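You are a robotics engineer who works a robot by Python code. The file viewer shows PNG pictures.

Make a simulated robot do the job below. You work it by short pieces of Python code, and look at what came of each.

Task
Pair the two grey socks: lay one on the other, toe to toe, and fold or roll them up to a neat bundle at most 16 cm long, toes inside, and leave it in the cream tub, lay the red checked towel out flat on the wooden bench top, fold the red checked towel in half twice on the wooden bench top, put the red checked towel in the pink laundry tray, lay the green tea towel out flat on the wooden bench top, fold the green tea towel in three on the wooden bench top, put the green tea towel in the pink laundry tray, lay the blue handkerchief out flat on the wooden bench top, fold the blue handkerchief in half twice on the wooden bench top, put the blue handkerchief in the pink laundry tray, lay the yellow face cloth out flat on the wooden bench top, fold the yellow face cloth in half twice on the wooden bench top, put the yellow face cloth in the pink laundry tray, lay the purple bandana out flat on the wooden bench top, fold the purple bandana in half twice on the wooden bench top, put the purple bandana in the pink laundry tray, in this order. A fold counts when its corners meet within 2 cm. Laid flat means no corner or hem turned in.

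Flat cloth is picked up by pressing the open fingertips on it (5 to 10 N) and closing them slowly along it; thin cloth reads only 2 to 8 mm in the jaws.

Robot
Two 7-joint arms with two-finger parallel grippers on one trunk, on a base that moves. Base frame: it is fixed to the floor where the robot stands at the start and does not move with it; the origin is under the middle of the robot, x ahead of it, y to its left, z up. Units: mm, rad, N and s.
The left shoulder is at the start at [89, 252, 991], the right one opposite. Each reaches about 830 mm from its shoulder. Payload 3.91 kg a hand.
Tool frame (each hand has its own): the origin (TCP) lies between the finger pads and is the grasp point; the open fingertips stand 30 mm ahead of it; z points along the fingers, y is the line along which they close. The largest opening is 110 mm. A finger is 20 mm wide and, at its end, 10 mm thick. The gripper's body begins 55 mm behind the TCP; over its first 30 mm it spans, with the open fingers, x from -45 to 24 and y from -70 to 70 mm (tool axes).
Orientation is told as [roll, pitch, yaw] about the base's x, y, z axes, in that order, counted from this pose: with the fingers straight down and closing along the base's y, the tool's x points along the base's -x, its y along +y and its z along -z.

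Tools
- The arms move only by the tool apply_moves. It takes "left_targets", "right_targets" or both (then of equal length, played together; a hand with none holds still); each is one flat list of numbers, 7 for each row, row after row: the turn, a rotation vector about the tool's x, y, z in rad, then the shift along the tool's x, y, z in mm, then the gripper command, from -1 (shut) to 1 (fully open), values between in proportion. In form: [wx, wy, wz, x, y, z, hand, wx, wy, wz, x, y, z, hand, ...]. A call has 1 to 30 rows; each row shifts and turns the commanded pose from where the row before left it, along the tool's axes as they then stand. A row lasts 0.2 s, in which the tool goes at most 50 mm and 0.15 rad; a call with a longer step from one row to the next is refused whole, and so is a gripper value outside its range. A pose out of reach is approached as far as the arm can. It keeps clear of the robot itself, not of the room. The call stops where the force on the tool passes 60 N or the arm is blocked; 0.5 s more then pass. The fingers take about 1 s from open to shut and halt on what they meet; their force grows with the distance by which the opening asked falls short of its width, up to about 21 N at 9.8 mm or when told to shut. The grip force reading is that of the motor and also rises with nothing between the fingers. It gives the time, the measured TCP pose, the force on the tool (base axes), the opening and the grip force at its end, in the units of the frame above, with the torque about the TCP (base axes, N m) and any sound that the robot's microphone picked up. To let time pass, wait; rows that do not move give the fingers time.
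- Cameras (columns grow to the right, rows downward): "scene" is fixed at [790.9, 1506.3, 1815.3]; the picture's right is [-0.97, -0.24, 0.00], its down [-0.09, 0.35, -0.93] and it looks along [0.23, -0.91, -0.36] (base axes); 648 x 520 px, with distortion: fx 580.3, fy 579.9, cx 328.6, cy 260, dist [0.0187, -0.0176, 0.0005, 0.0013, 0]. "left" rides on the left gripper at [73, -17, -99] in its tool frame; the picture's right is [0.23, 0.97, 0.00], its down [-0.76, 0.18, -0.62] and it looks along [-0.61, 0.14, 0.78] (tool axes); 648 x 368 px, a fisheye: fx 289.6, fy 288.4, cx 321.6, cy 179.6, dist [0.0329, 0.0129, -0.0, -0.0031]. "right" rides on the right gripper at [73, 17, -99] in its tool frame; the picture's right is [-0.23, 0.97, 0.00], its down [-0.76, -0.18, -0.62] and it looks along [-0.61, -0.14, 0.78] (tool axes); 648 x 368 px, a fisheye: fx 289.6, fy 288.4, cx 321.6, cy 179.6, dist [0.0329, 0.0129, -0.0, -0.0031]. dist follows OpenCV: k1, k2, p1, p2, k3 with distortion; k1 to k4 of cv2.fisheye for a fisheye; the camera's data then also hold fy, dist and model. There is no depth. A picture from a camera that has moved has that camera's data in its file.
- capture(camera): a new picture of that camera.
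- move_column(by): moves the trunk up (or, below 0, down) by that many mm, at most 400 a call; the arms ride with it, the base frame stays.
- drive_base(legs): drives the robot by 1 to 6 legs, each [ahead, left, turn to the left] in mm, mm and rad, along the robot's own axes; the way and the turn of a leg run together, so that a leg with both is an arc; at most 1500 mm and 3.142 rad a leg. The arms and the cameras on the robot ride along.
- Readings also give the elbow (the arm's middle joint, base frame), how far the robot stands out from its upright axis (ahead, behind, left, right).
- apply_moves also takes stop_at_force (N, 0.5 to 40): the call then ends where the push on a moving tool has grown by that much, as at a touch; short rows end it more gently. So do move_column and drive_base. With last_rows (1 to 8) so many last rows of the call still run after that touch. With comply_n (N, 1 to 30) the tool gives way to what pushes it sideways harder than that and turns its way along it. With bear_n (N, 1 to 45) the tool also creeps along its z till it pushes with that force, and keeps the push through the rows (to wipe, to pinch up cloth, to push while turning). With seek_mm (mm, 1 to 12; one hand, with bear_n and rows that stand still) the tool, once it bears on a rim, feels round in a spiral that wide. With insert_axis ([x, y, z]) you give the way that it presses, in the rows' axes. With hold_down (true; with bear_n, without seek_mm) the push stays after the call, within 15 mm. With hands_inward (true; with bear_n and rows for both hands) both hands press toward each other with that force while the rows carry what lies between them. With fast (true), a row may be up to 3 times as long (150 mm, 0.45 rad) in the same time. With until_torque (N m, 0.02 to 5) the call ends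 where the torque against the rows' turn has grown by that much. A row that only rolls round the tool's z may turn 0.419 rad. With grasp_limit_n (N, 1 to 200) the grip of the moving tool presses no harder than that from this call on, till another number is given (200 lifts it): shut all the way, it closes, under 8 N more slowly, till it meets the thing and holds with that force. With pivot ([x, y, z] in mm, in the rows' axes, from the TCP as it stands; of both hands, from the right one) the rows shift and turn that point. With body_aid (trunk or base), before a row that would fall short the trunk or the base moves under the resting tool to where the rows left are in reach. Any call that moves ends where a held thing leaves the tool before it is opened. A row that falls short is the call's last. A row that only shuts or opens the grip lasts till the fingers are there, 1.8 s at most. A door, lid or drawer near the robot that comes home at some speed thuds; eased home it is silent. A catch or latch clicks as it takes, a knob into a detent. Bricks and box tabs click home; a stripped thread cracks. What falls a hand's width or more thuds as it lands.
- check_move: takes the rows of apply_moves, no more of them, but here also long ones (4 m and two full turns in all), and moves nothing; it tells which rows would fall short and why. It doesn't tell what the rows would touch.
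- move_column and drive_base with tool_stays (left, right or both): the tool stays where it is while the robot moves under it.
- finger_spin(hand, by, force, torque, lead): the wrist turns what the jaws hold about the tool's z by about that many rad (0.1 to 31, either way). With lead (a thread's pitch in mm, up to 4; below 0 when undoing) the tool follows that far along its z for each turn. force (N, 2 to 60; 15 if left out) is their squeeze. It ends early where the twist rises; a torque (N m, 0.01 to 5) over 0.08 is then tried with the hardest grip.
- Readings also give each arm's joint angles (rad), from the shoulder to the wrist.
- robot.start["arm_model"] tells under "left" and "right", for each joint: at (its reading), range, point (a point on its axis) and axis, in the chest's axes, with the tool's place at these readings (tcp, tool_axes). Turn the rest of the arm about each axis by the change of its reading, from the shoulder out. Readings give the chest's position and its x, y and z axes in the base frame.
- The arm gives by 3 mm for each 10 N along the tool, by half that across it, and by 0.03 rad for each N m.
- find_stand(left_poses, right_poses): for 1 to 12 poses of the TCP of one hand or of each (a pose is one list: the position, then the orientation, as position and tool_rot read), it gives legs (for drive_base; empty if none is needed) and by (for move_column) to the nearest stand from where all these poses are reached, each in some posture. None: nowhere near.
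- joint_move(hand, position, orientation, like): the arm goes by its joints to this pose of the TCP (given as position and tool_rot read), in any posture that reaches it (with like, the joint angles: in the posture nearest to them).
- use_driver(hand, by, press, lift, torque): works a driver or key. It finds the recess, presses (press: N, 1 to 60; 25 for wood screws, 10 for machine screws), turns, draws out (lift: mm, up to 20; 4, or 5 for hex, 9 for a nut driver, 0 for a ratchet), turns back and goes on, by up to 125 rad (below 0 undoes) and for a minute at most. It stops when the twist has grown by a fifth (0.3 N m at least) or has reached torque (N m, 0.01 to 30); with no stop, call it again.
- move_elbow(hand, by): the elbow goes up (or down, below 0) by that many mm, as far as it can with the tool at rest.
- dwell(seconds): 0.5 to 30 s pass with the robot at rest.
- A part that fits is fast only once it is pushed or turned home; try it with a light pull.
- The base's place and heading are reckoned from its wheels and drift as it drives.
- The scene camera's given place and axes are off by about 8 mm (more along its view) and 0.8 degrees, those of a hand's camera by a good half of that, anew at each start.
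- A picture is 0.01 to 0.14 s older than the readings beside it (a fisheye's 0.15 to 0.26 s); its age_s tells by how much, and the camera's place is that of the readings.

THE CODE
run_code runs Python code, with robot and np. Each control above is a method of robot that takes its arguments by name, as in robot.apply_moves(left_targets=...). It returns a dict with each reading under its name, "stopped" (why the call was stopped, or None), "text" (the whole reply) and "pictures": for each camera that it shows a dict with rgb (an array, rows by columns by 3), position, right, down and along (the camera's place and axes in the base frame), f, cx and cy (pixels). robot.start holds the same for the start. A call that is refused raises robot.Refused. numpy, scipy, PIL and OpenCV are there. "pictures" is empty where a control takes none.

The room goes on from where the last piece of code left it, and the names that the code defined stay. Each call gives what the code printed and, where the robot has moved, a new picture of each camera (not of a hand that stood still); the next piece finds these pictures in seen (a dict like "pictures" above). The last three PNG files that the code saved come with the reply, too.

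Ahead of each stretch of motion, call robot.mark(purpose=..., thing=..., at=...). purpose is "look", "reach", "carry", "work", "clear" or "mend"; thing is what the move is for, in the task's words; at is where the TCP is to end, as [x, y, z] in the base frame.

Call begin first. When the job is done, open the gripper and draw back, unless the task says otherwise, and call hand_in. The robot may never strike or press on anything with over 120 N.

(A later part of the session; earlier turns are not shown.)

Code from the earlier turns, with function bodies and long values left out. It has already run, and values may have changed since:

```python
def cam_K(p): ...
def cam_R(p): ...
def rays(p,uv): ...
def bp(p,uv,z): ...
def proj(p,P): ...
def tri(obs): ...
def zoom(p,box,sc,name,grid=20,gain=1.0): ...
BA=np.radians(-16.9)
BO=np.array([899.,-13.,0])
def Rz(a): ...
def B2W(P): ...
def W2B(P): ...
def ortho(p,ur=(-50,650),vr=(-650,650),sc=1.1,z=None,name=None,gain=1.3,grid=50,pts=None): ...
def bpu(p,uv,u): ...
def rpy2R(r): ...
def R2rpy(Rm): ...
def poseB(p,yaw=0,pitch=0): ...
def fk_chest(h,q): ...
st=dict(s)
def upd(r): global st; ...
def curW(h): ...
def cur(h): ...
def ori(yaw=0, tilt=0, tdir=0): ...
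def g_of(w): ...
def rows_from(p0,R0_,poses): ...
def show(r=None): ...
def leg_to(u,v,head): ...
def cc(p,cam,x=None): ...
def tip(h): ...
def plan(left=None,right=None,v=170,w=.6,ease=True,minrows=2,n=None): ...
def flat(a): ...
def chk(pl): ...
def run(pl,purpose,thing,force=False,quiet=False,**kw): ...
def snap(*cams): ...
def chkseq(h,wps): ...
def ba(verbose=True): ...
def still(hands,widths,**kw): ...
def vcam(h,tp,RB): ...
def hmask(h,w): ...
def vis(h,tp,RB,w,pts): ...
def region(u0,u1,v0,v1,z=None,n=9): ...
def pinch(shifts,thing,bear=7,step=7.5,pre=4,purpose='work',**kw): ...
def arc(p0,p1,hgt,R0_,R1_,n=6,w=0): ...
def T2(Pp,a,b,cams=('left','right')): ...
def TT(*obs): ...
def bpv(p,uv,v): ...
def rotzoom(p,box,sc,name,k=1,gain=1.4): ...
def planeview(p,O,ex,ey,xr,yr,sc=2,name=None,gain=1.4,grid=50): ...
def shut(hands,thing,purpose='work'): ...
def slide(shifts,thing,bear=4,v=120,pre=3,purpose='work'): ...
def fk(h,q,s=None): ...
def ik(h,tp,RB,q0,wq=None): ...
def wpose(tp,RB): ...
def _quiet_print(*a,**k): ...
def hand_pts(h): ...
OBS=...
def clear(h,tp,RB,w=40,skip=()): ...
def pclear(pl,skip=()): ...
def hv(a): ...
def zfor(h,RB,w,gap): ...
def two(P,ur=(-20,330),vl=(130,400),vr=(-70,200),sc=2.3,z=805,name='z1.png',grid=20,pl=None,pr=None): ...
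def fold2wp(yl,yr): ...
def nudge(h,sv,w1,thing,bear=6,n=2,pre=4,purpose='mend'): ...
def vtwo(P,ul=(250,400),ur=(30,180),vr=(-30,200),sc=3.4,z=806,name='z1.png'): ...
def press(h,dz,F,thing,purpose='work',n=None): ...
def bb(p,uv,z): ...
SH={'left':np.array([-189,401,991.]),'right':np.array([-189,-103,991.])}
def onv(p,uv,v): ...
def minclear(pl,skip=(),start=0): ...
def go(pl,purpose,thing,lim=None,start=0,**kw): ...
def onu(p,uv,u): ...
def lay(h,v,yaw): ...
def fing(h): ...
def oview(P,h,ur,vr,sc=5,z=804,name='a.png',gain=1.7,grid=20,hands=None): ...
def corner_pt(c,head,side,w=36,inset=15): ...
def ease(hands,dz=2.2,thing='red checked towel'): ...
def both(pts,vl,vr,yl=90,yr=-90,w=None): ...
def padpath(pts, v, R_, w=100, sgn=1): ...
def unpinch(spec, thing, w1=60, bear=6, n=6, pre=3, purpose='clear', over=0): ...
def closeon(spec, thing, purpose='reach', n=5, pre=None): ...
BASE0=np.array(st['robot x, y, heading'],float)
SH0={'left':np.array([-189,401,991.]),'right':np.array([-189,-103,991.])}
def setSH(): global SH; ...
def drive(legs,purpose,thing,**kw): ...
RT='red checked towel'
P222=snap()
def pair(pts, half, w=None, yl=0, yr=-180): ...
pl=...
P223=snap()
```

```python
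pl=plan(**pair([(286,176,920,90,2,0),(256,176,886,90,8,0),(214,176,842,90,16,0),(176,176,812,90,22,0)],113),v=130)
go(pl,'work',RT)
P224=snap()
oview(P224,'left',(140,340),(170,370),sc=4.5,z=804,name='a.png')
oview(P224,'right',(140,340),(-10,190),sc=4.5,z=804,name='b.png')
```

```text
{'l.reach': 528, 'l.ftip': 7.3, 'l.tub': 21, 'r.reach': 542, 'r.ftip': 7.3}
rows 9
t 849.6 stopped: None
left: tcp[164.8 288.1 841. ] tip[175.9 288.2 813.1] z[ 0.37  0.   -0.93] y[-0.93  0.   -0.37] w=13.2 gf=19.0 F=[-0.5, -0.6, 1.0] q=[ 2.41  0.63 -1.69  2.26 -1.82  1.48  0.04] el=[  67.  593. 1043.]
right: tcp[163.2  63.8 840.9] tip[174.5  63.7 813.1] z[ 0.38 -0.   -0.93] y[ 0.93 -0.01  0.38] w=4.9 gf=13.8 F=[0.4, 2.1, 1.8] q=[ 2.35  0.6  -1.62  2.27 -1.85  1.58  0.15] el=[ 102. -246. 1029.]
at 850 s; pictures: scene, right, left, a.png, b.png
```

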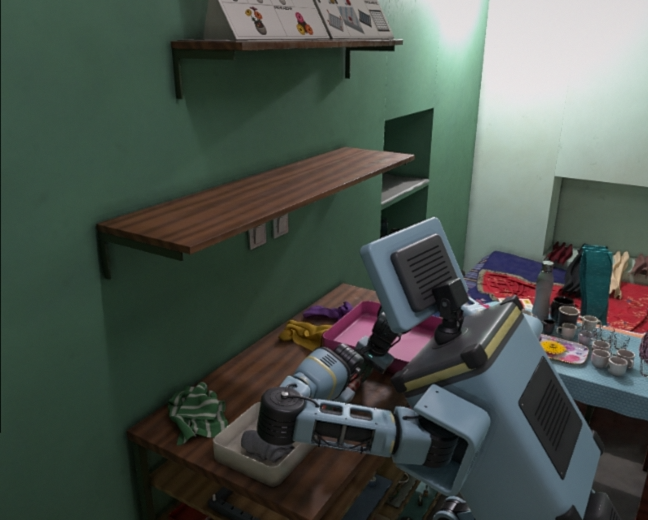

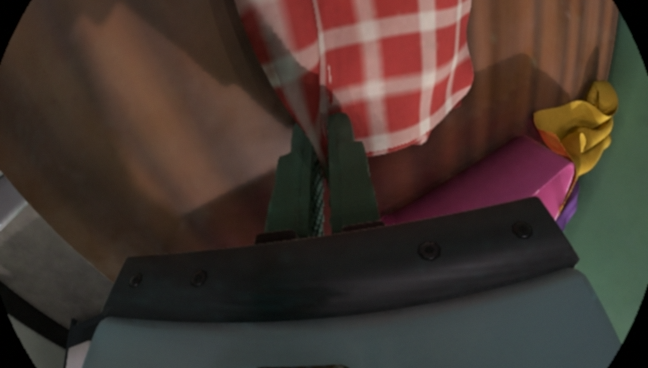

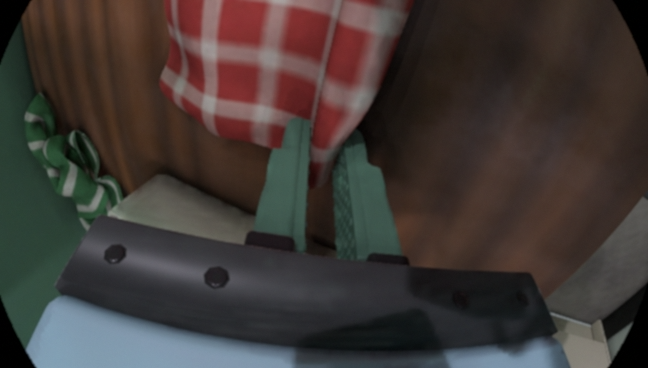

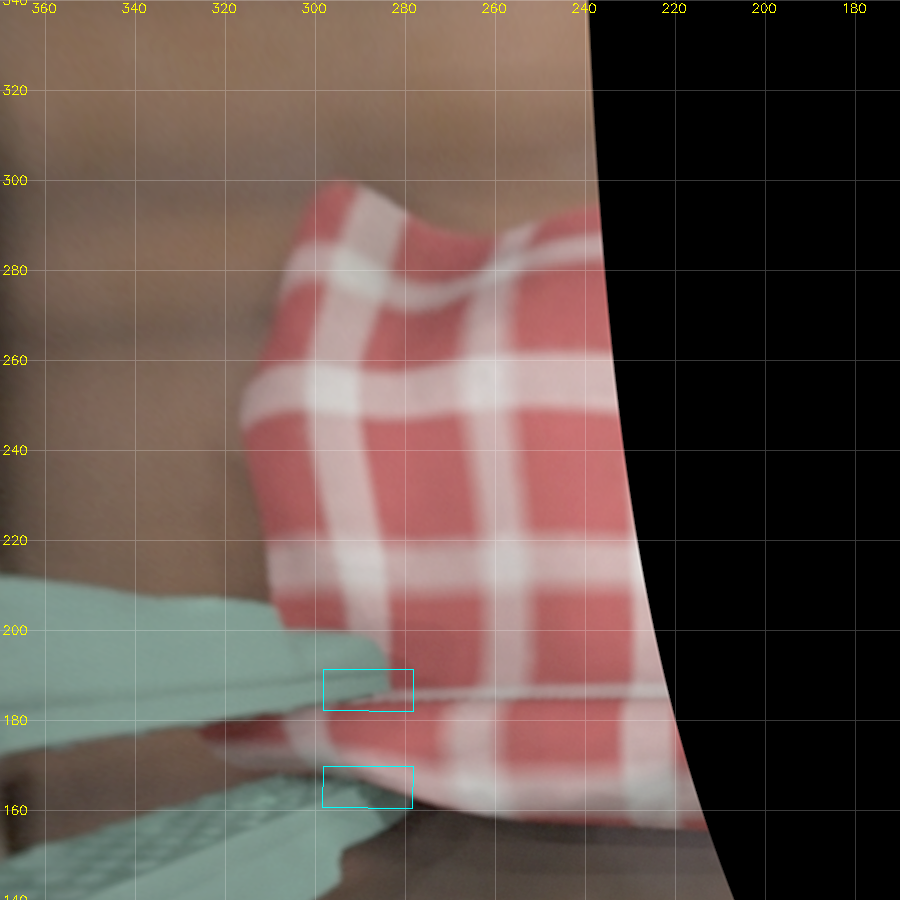

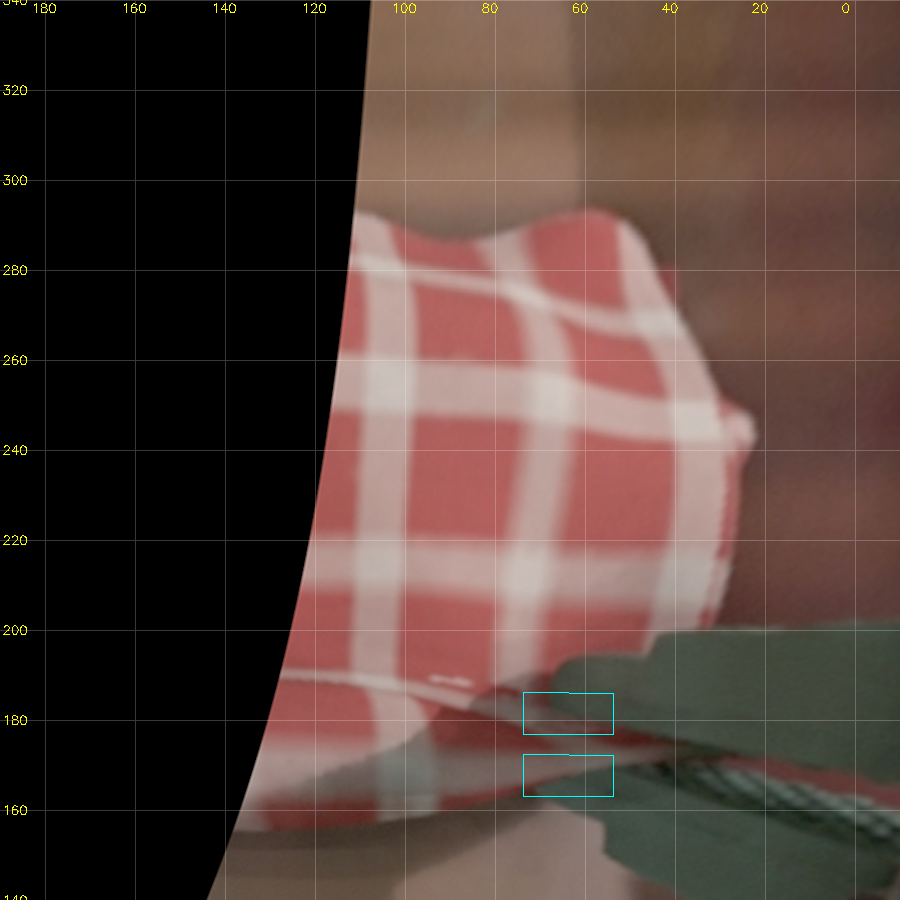

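```python
zoom(P224['left'],(140,0,340,190),5,'a.png',gain=1.6)
zoom(P224['right'],(310,0,510,190),5,'b.png',gain=1.6)
zoom(P223['right'],(220,0,400,180),5,'c.png',gain=1.8)
```

```text
at 850 s; pictures: a.png, b.png, c.png
```

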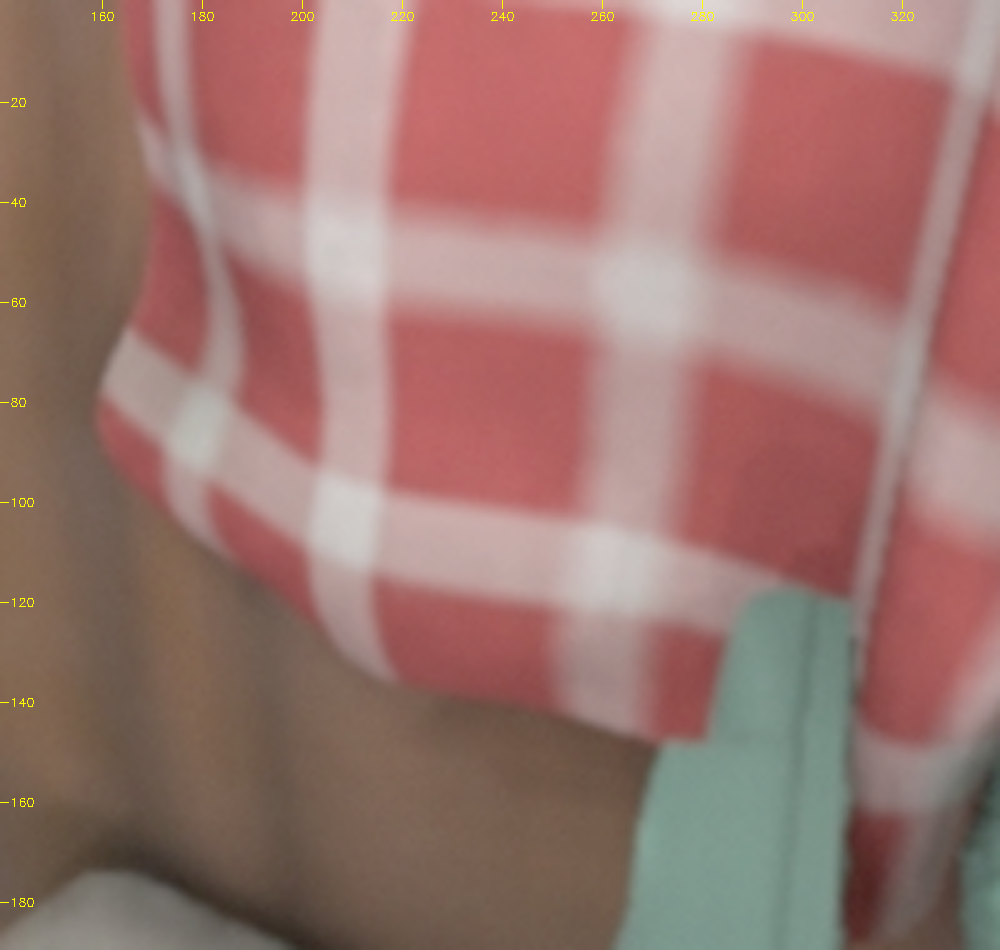

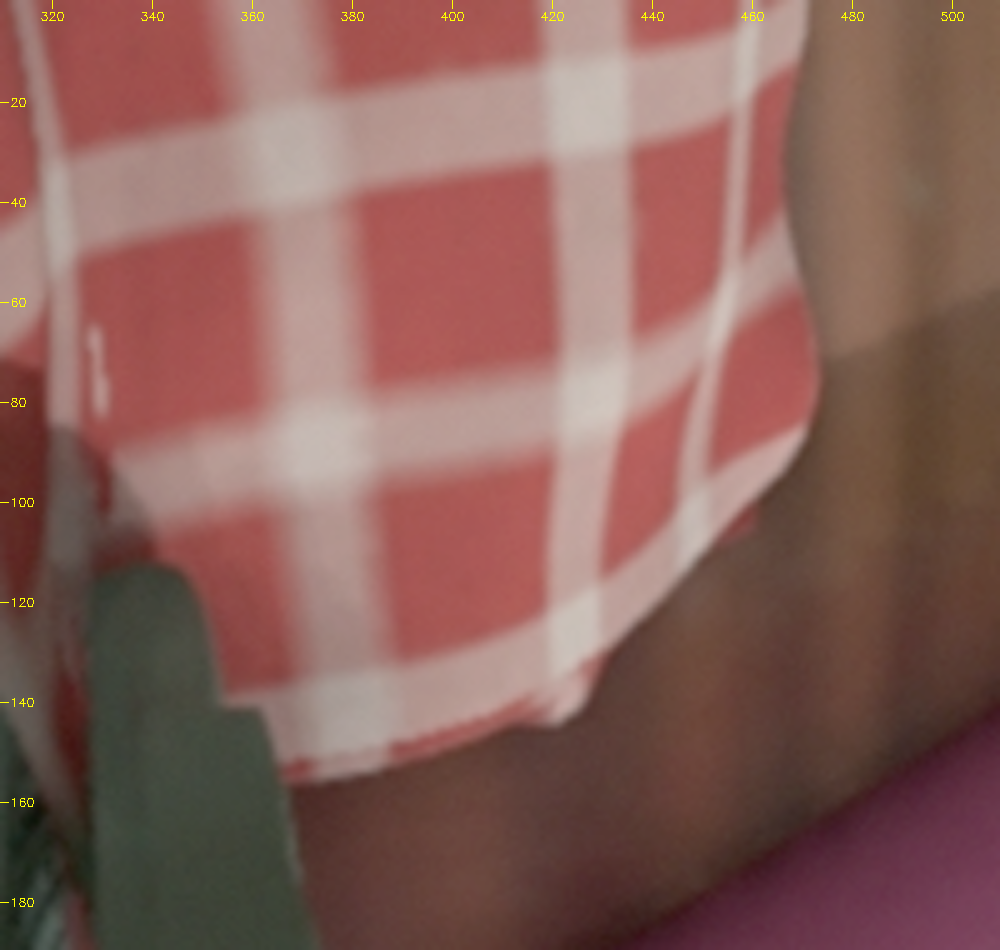

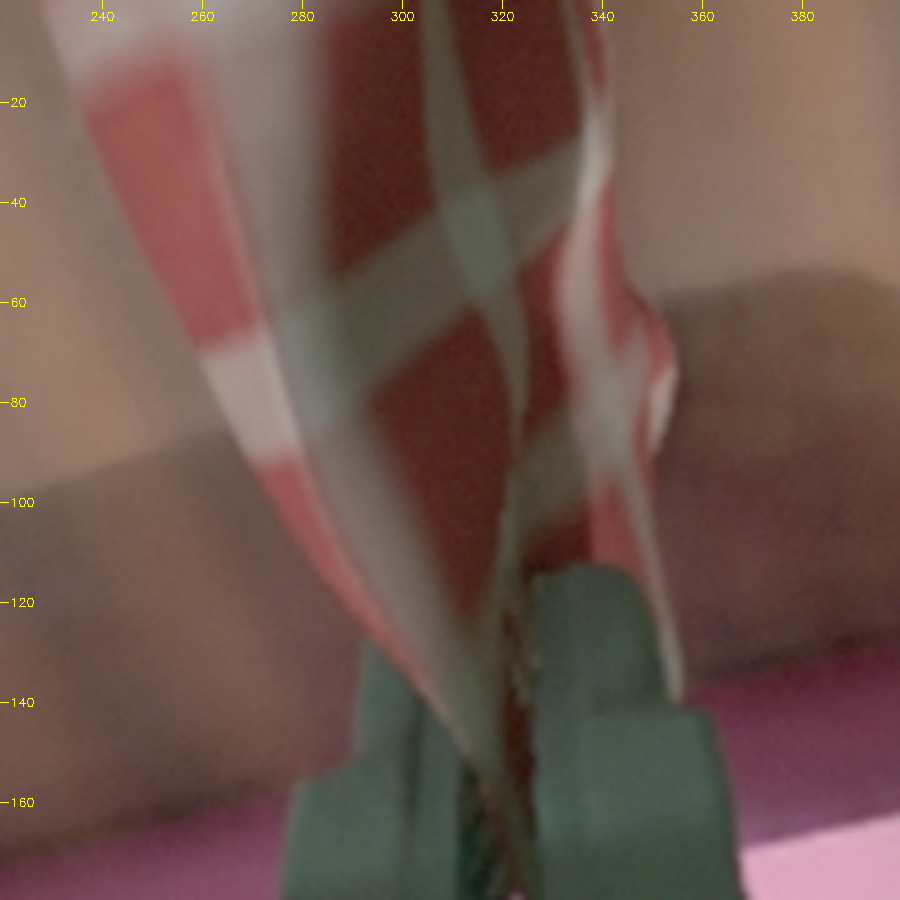

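```python
pl=plan(**pair([(182,176,860,90,14,0),(205,176,915,90,4,0),(245,176,908,90,0,0),(290,176,878,90,-3,0),(332,176,838,90,-8,0),(358,176,812,90,-12,0)],112.5),v=140)
go(pl,'mend',RT)
P225=snap()
oview(P225,'left',(200,400),(170,370),sc=4.5,z=804,name='a.png')
oview(P225,'right',(200,400),(-10,190),sc=4.5,z=804,name='b.png')
```

```text
{'l.reach': 614, 'l.ftip': 8.9, 'l.tub': 29, 'r.reach': 624, 'r.ftip': 8.9}
rows 13
t 852.7 stopped: None
left: tcp[361.7 289.2 842.8] tip[355.5 289.2 813.5] z[-0.21 -0.   -0.98] y[-0.98 -0.    0.21] w=13.2 gf=18.9 F=[-0.5, -2.1, -0.3] q=[ 2.28  0.09 -1.65  0.68 -1.36  1.77 -1.01] el=[ 122.  422. 1019.]
right: tcp[364.4  63.  844.2] tip[358.3  62.9 814.8] z[-0.21 -0.   -0.98] y[ 0.98  0.01 -0.21] w=4.9 gf=12.4 F=[-0.3, 2.2, 6.4] q=[ 2.26  0.15 -1.56  0.77 -1.42  1.79 -0.9 ] el=[ 144. -100. 1012.]
at 853 s; pictures: scene, right, left, a.png, b.png
```

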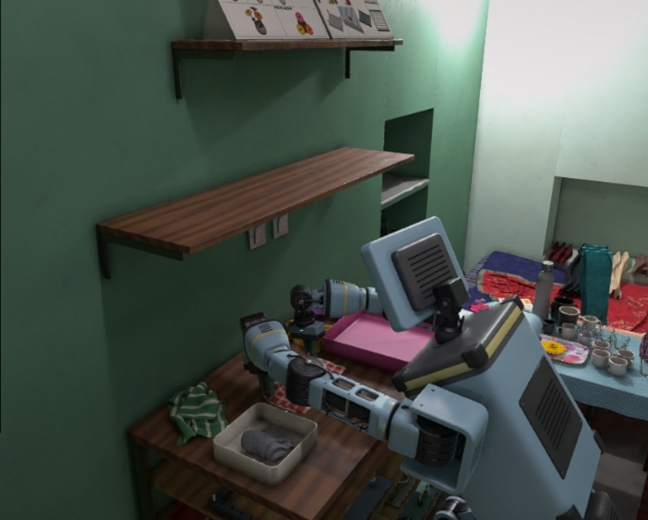

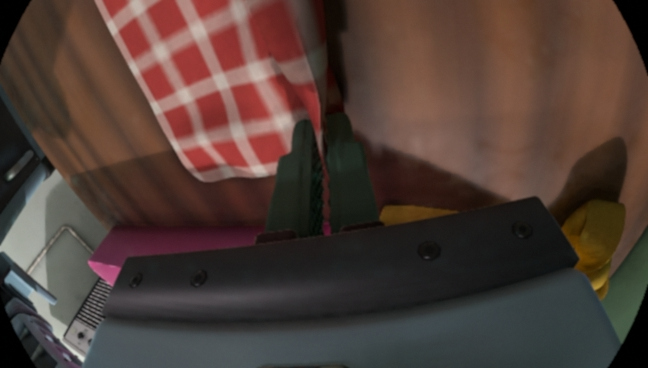

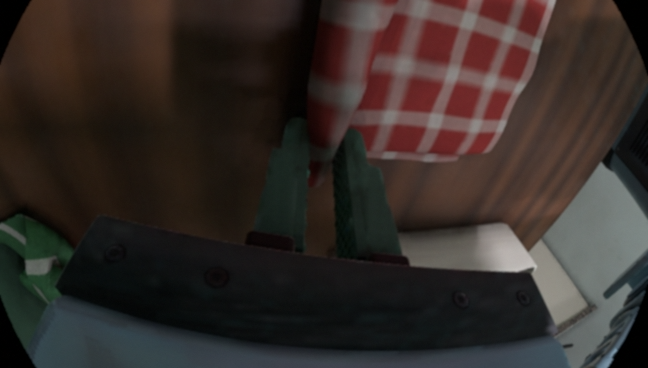

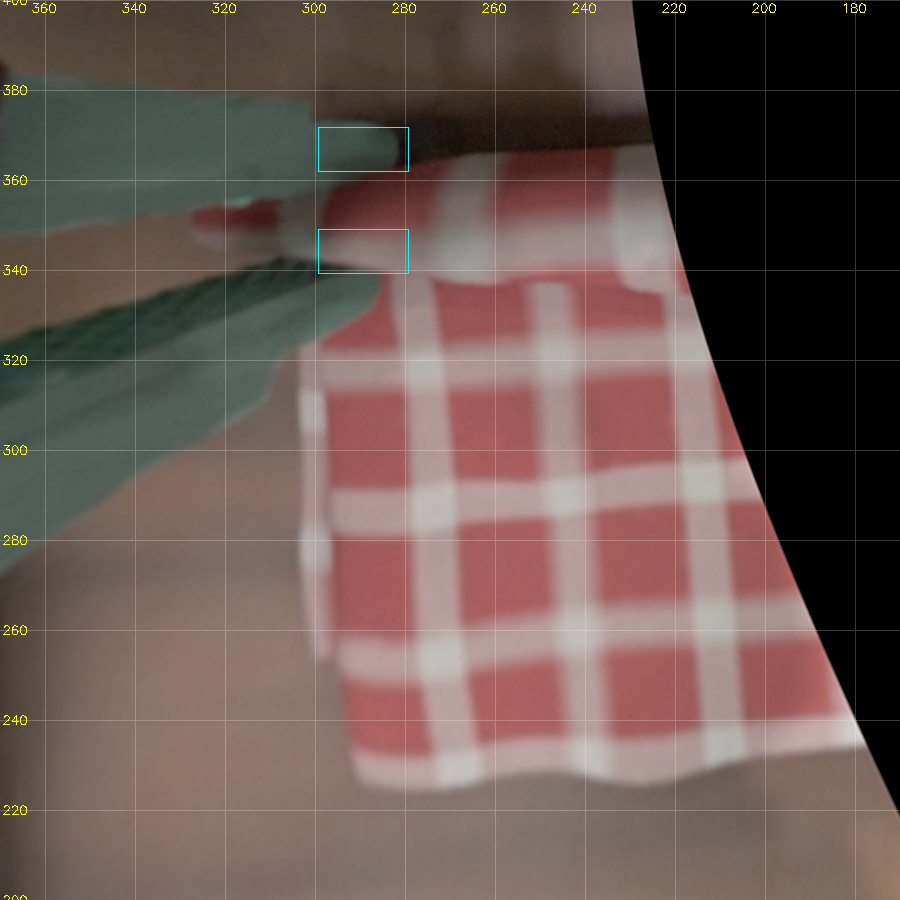

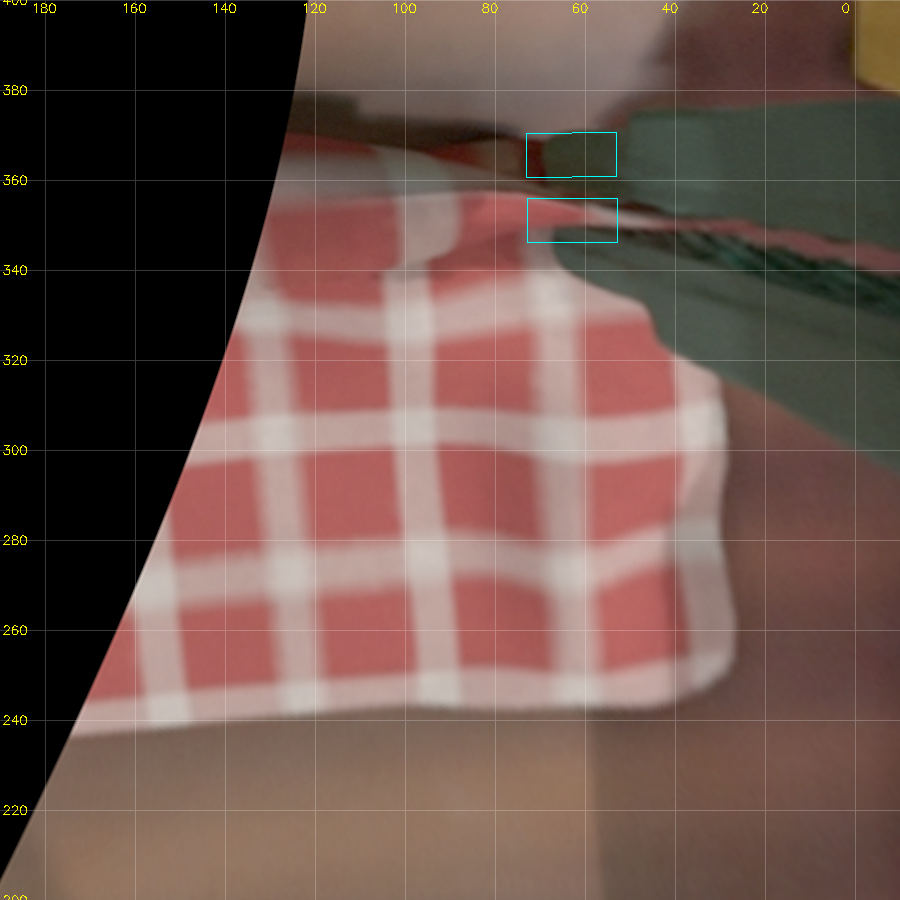

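```python
zoom(P225['left'],(350,40,560,190),5,'a.png',gain=1.9)
zoom(P225['right'],(130,60,320,210),5,'b.png',gain=1.6)
zoom(P225['scene'],(255,340,365,425),10,'s.png',gain=1.6)
```

```text
at 853 s; pictures: a.png, b.png, s.png
```

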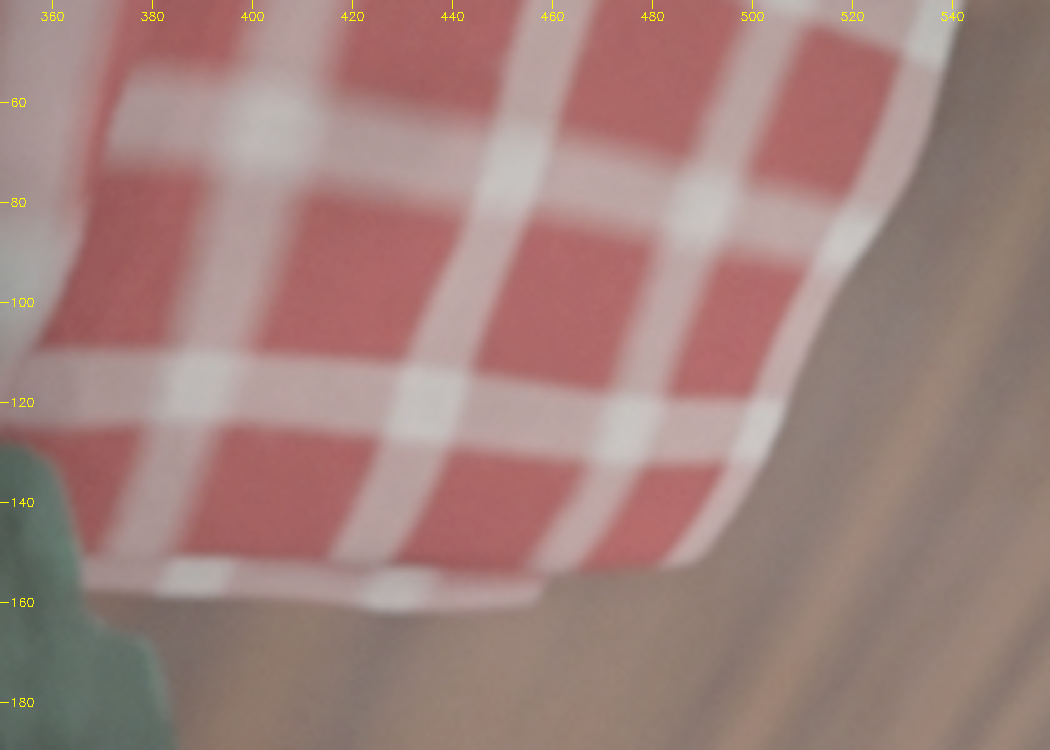

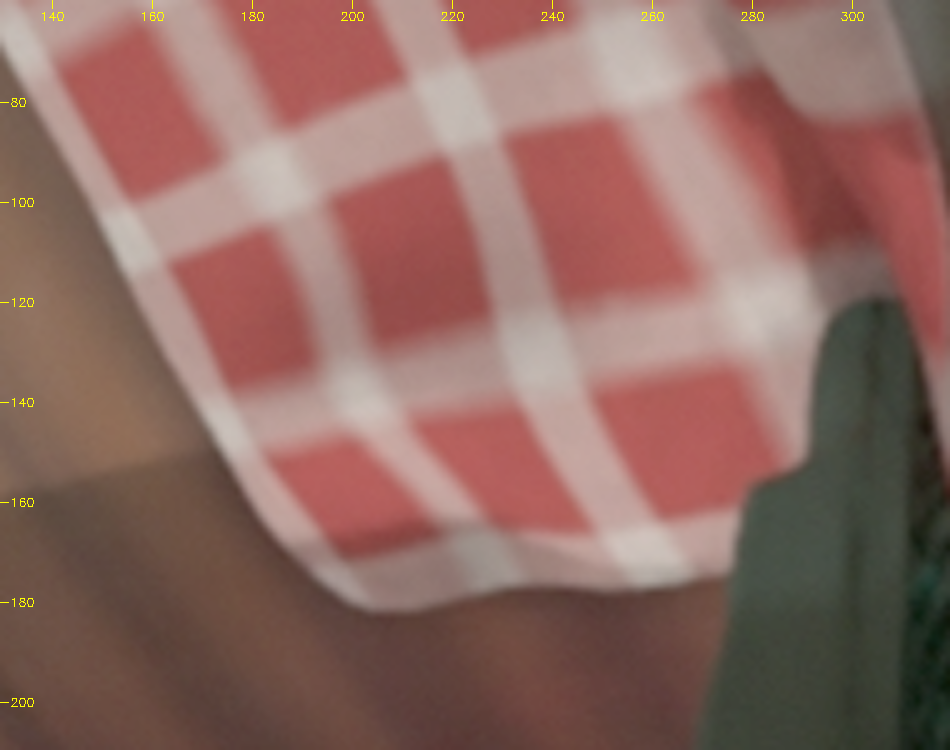

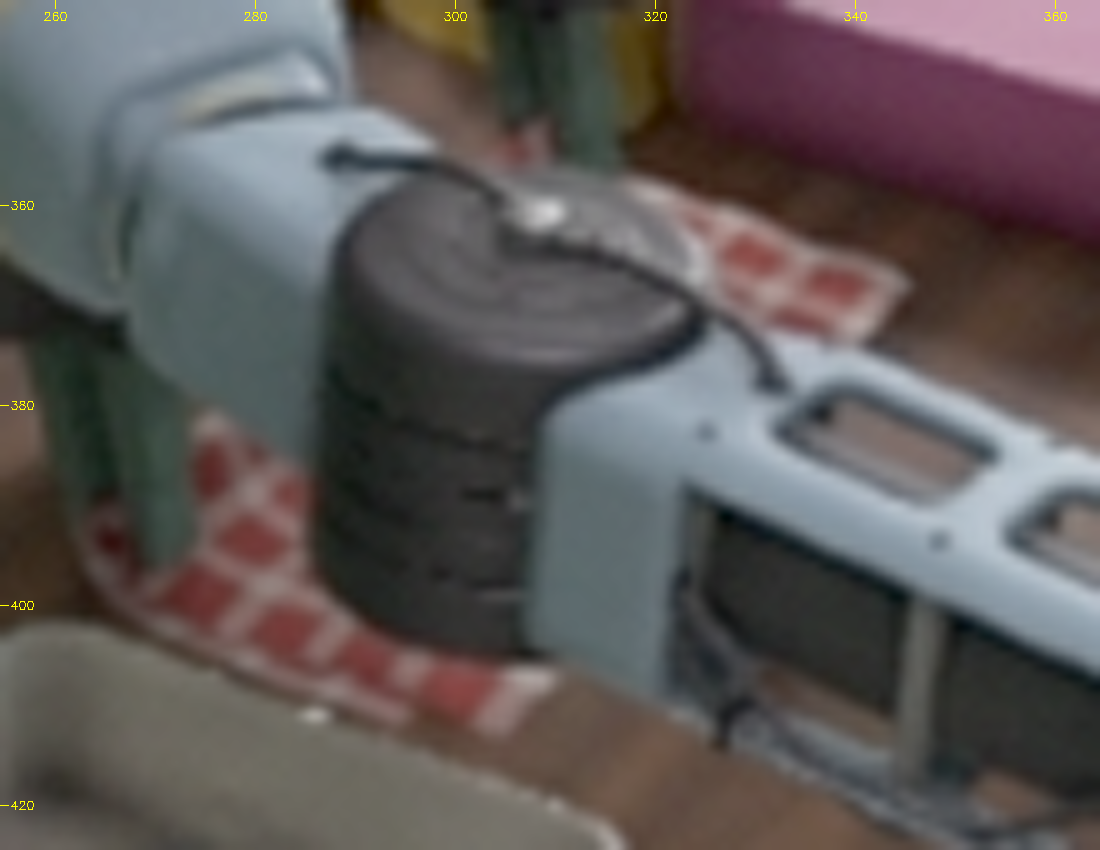

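```python
print(OBS,BA,BO)
ortho(cc(P223['right'],'right'),(-50,650),(-450,150),1.4,z=858,name='a.png',gain=1.6)
ortho(cc(P222['right'],'right'),(-80,300),(-150,600),1.4,z=801,name='b.png',gain=1.6)
ortho(cc(P223['left'],'left'),(-50,650),(150,650),1.4,z=801,name='c.png',gain=1.8)
```

```text
{'tub': ((130, 349, 0), (333, 552, 869)), 'bench': ((10, -590, 0), (612, 590, 801)), 'wall': ((608, -2000, 0), (900, 2000, 3000)), 'shelf': ((311, -700, 1370), (620, 700, 1410)), 'trayL': ((33, -54, 0), (390, -45, 859)), 'trayR': ((33, -392, 0), (395, -380, 859)), 'trayN': ((30, -392, 0), (42, -46, 859)), 'trayF': ((382, -392, 0), (395, -46, 859))} -0.29496064358704166 [899. -13.   0.]
at 853 s; pictures: a.png, b.png, c.png
```

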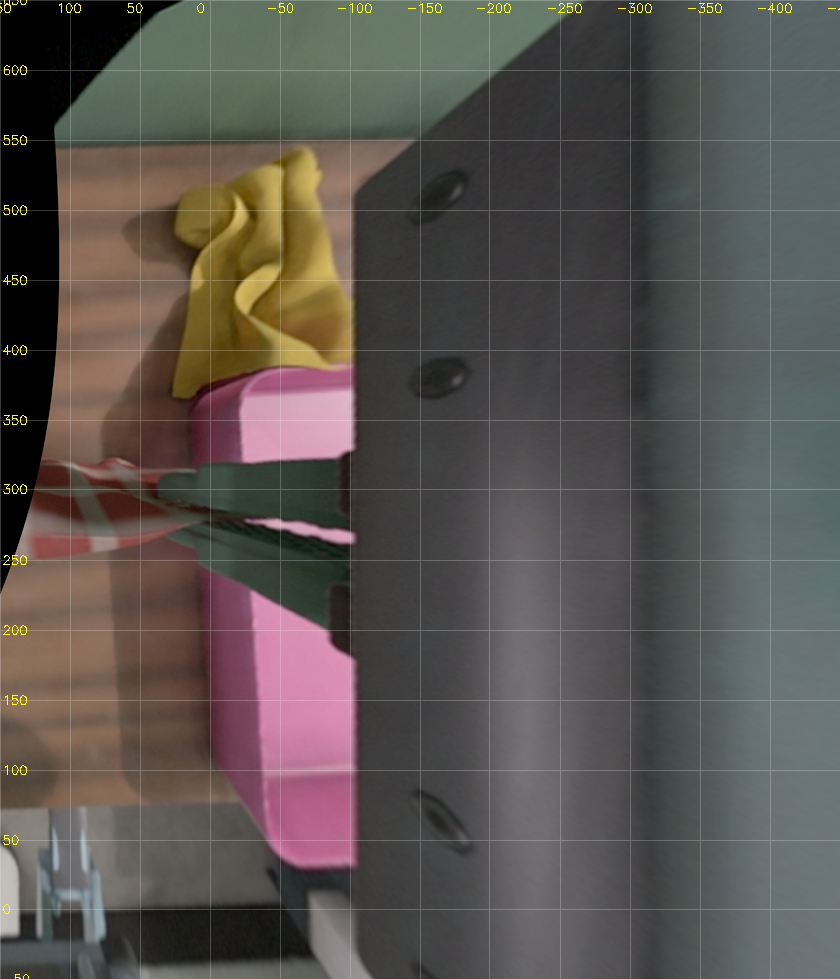

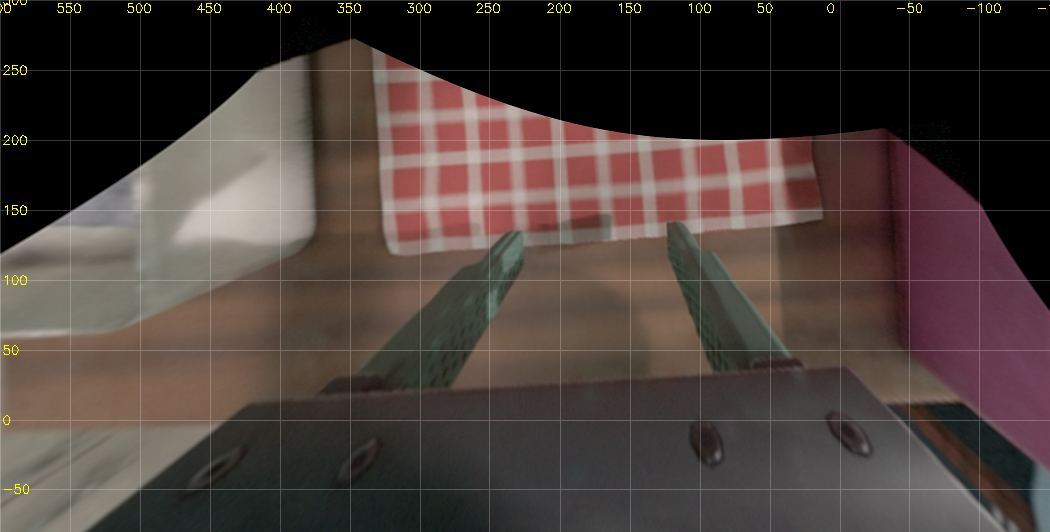

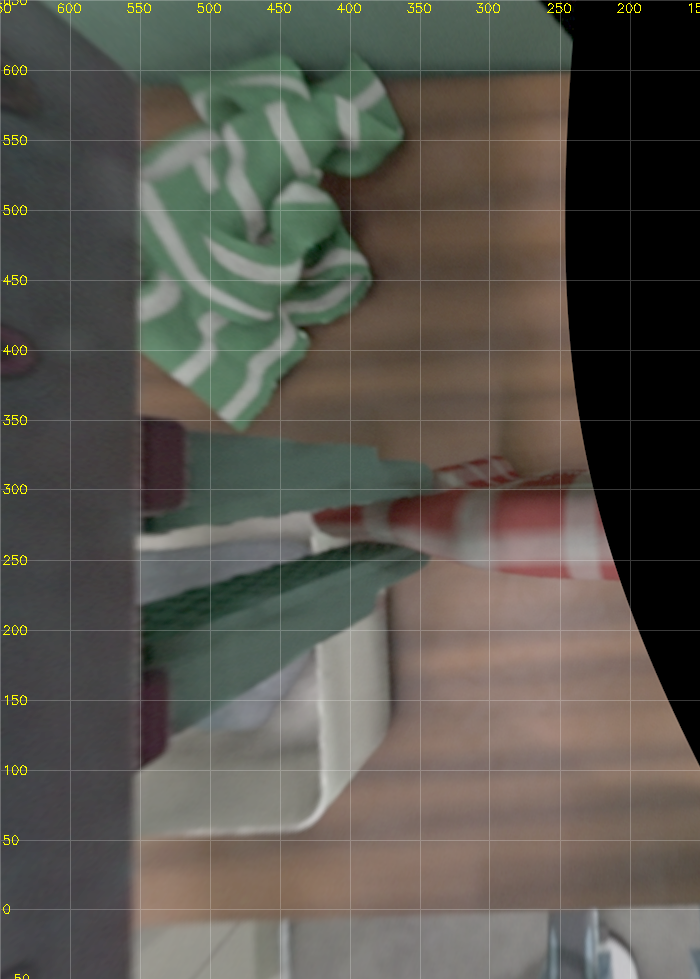

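```python
if 'SHrel' not in globals():
    SHrel={h:Rz(-BASE0[2])@(B2W(SH0[h])-np.array([BASE0[0],BASE0[1],0])) for h in SH0}
    BASEB=W2B(np.array([BASE0[0],BASE0[1],0.]));HEADB=BASE0[2]-BA
def setSH():
    global SH
    b=np.array(st['robot x, y, heading'],float);p=np.array([b[0],b[1],0]);dz=st['chest position'][2]-1003.6
    SH={h:W2B(p+Rz(b[2])@SHrel[h])+[0,0,dz] for h in SHrel}
    print('base offset',(W2B(p)-BASEB)[:2].round(1),'heading',round(b[2]-BA-HEADB,3),'dz',round(dz))
def rereg(du,dv,dth,pivot=(200,150)):
    global BA,BO
    pv=np.array([*pivot,0.]);BO=B2W(pv+[du,dv,0]-Rz(dth)@pv);BA=BA+dth;setSH()
def legto(du,dv,th=0):
    # leg that takes the base to offset (du,dv) from the working spot, heading th
    b=np.array(st['robot x, y, heading'],float);t=B2W(BASEB+[du,dv,0])-np.array([b[0],b[1],0]);dth=BA+HEADB+th-b[2]
    d=Rz(-b[2]-dth/2)@t;return [round(float(d[0]),1),round(float(d[1]),1),round(float(dth),4)]
rereg(-5.5,17,.033);show();print(SH,legto(0,-260))
```

```text
base offset [-3.3  4.7] heading 0.003 dz 0
t 852.7 stopped: None
left: tcp[371.2 266.7 842.8] tip[365.  266.9 813.5] z[-0.21  0.01 -0.98] y[-0.98  0.03  0.21] w=13.2 gf=18.9 F=[-0.5, -2.1, -0.3] q=[ 2.28  0.09 -1.65  0.68 -1.36  1.77 -1.01] el=[ 136.  407. 1019.]
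right: tcp[366.4  40.4 844.2] tip[360.2  40.5 814.8] z[-0.21  0.   -0.98] y[ 0.98 -0.03 -0.21] w=4.9 gf=12.4 F=[-0.3, 2.2, 6.4] q=[ 2.26  0.15 -1.56  0.77 -1.42  1.79 -0.9 ] el=[ 141. -115. 1012.]
{'left': array([-193.07667135,  405.99129057,  991.2       ]), 'right': array([-191.56467362,  -98.00644143,  991.2       ])} [2.1, -264.7, -0.003]
at 853 s; pictures: none, as the robot has not moved
```

```python
pl=plan(**pair([(356,153.5,865,89,-7,0),(340,150,935,90,-2,0),(270,110,990,90,0,0),(200,85,995,90,0,0)],112.5),v=190)
go(pl,'carry',RT,quiet=True)
drive([legto(-3,-265)],'carry',RT)
P226=snap()
ortho(cc(P226['right'],'right'),(-50,650),(-650,-100),1.4,z=858,name='a.png',gain=1.6)
ortho(cc(P226['left'],'left'),(-50,650),(-250,300),1.4,z=858,name='b.png',gain=1.6)
```

```text
{'l.reach': 617, 'l.ftip': 20.3, 'l.tub': 59, 'r.reach': 610, 'r.ftip': 21.3}
base offset [  -6.  -269.4] heading -0.001 dz -3
t 857.9 stopped: None
left: tcp[ 197.8  -76.8 1025.1] tip[197.9 -76.8 995.1] z[ 0.  0. -1.] y[-1. -0. -0.] w=13.3 gf=19.0 F=[-0.5, -1.1, 0.2] q=[ 2.65  0.29 -1.47  1.54 -1.14  1.8  -0.26] el=[  95.  201. 1131.]
right: tcp[ 196.7 -302.4 1020.7] tip[ 196.6 -302.4  990.7] z[-0.  0. -1.] y[ 1.  0. -0.] w=4.9 gf=13.0 F=[0.2, 0.0, -1.2] q=[ 2.64  0.68 -1.46  1.75 -1.16  1.87 -0.42] el=[  55. -553. 1109.]
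at 858 s; pictures: scene, right, left, a.png, b.png
```

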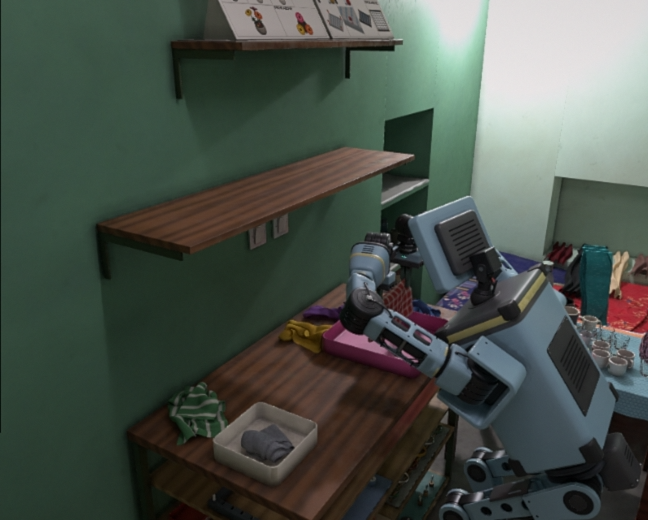

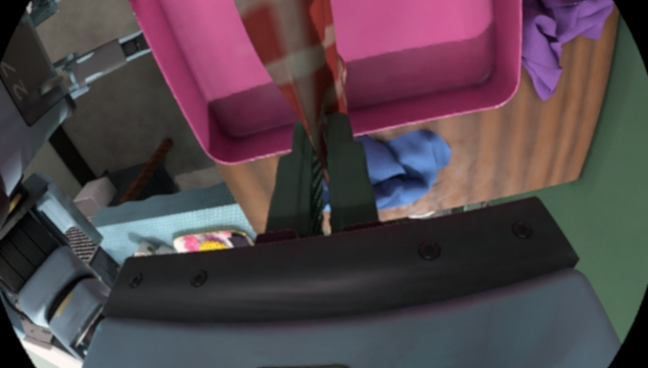

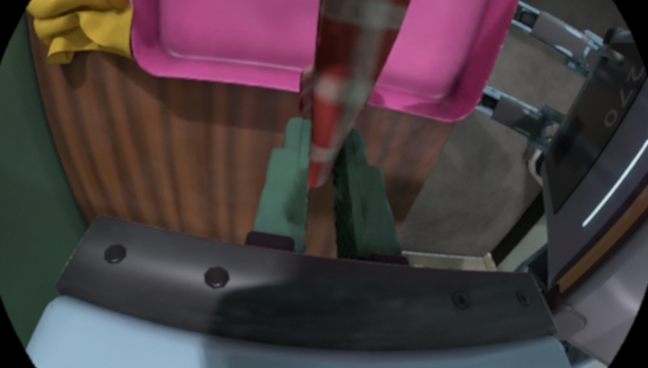

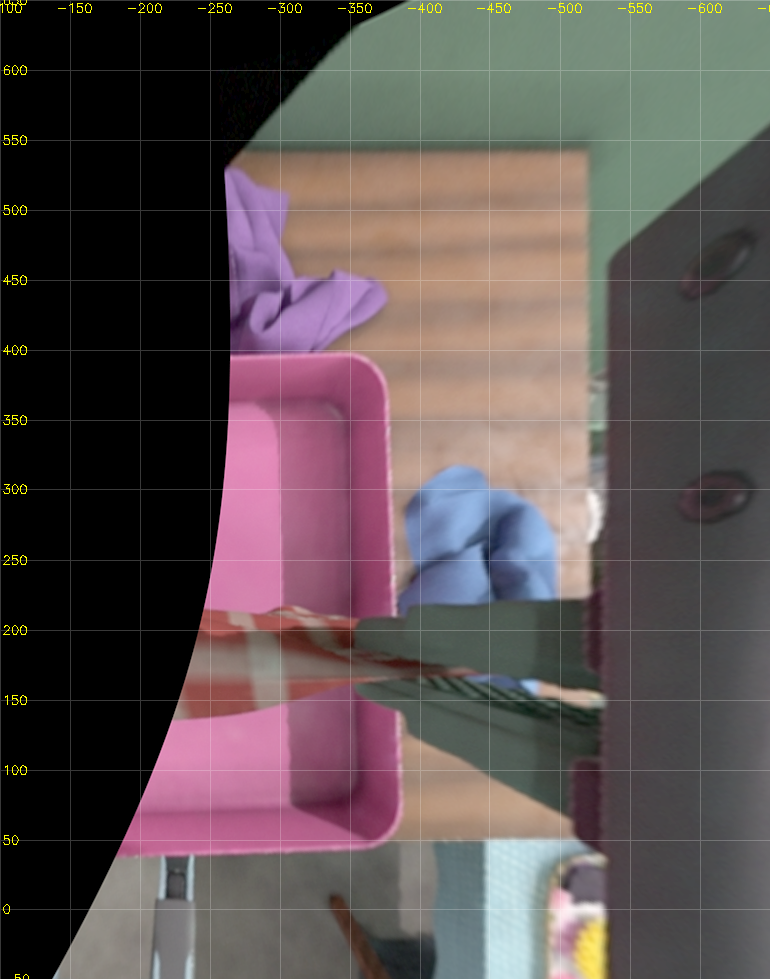

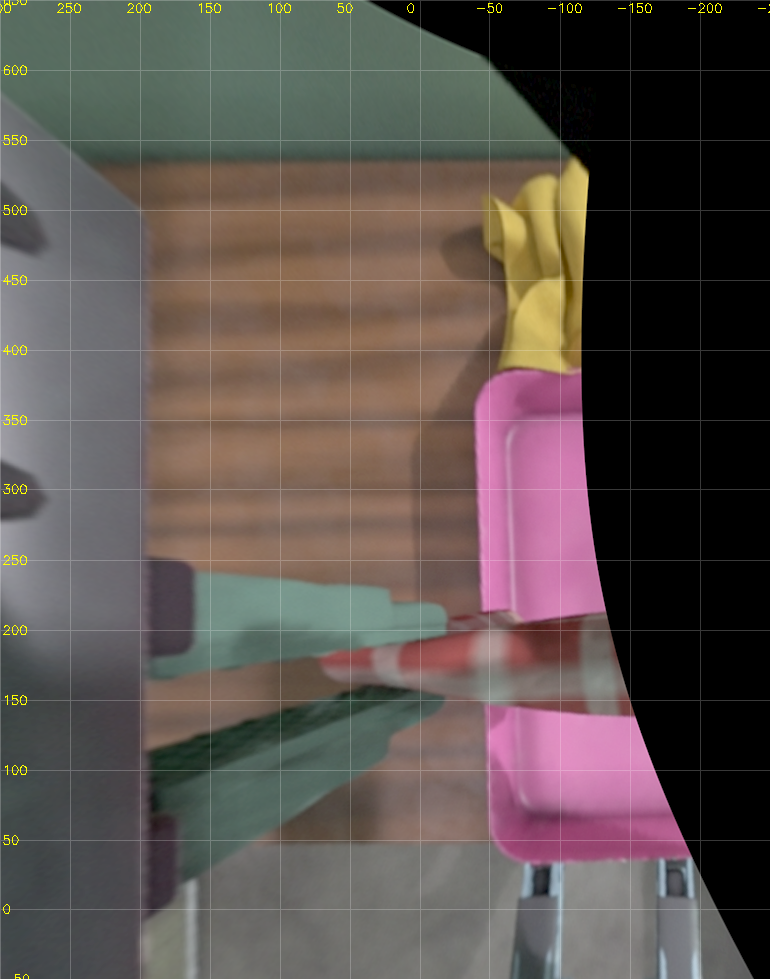

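```python
pl=plan(**pair([(192,-201,945,91,0,0),(205,-202,916,91,0,0),(268,-201,898,91,-3,0),(304,-200,858,91,-9,0),(326,-199.5,824,91,-16,0)],112.5),v=130)
go(pl,'carry',RT)
P227=snap()
oview(P227,'left',(170,400),(-210,-10),sc=4.2,z=806,name='a.png')
oview(P227,'right',(170,400),(-400,-200),sc=4.2,z=806,name='b.png')
```

```text
{'l.reach': 621, 'l.ftip': 20.2, 'l.trayL': 23, 'l.trayF': 24, 'r.reach': 588, 'r.ftip': 20.2, 'r.trayR': 41, 'r.trayF': 21}
rows 11
t 861.9 stopped: None
left: tcp[333.  -87.5 854. ] tip[324.6 -87.7 825.2] z[-0.28 -0.   -0.96] y[-0.96 -0.02  0.28] w=3.8 gf=21.2 F=[-1.3, -1.3, 3.4] q=[ 2.3  -0.06 -1.62  0.64 -1.28  1.83 -0.83] el=[ 130.   87. 1019.]
right: tcp[ 336.4 -311.3  852.5] tip[ 328.3 -311.2  823.6] z[-0.27  0.   -0.96] y[ 0.96  0.01 -0.27] w=4.9 gf=12.6 F=[0.8, 0.9, 0.4] q=[ 2.3   0.39 -1.61  1.   -1.33  1.84 -0.94] el=[ 123. -463. 1017.]
at 862 s; pictures: scene, right, left, a.png, b.png
```

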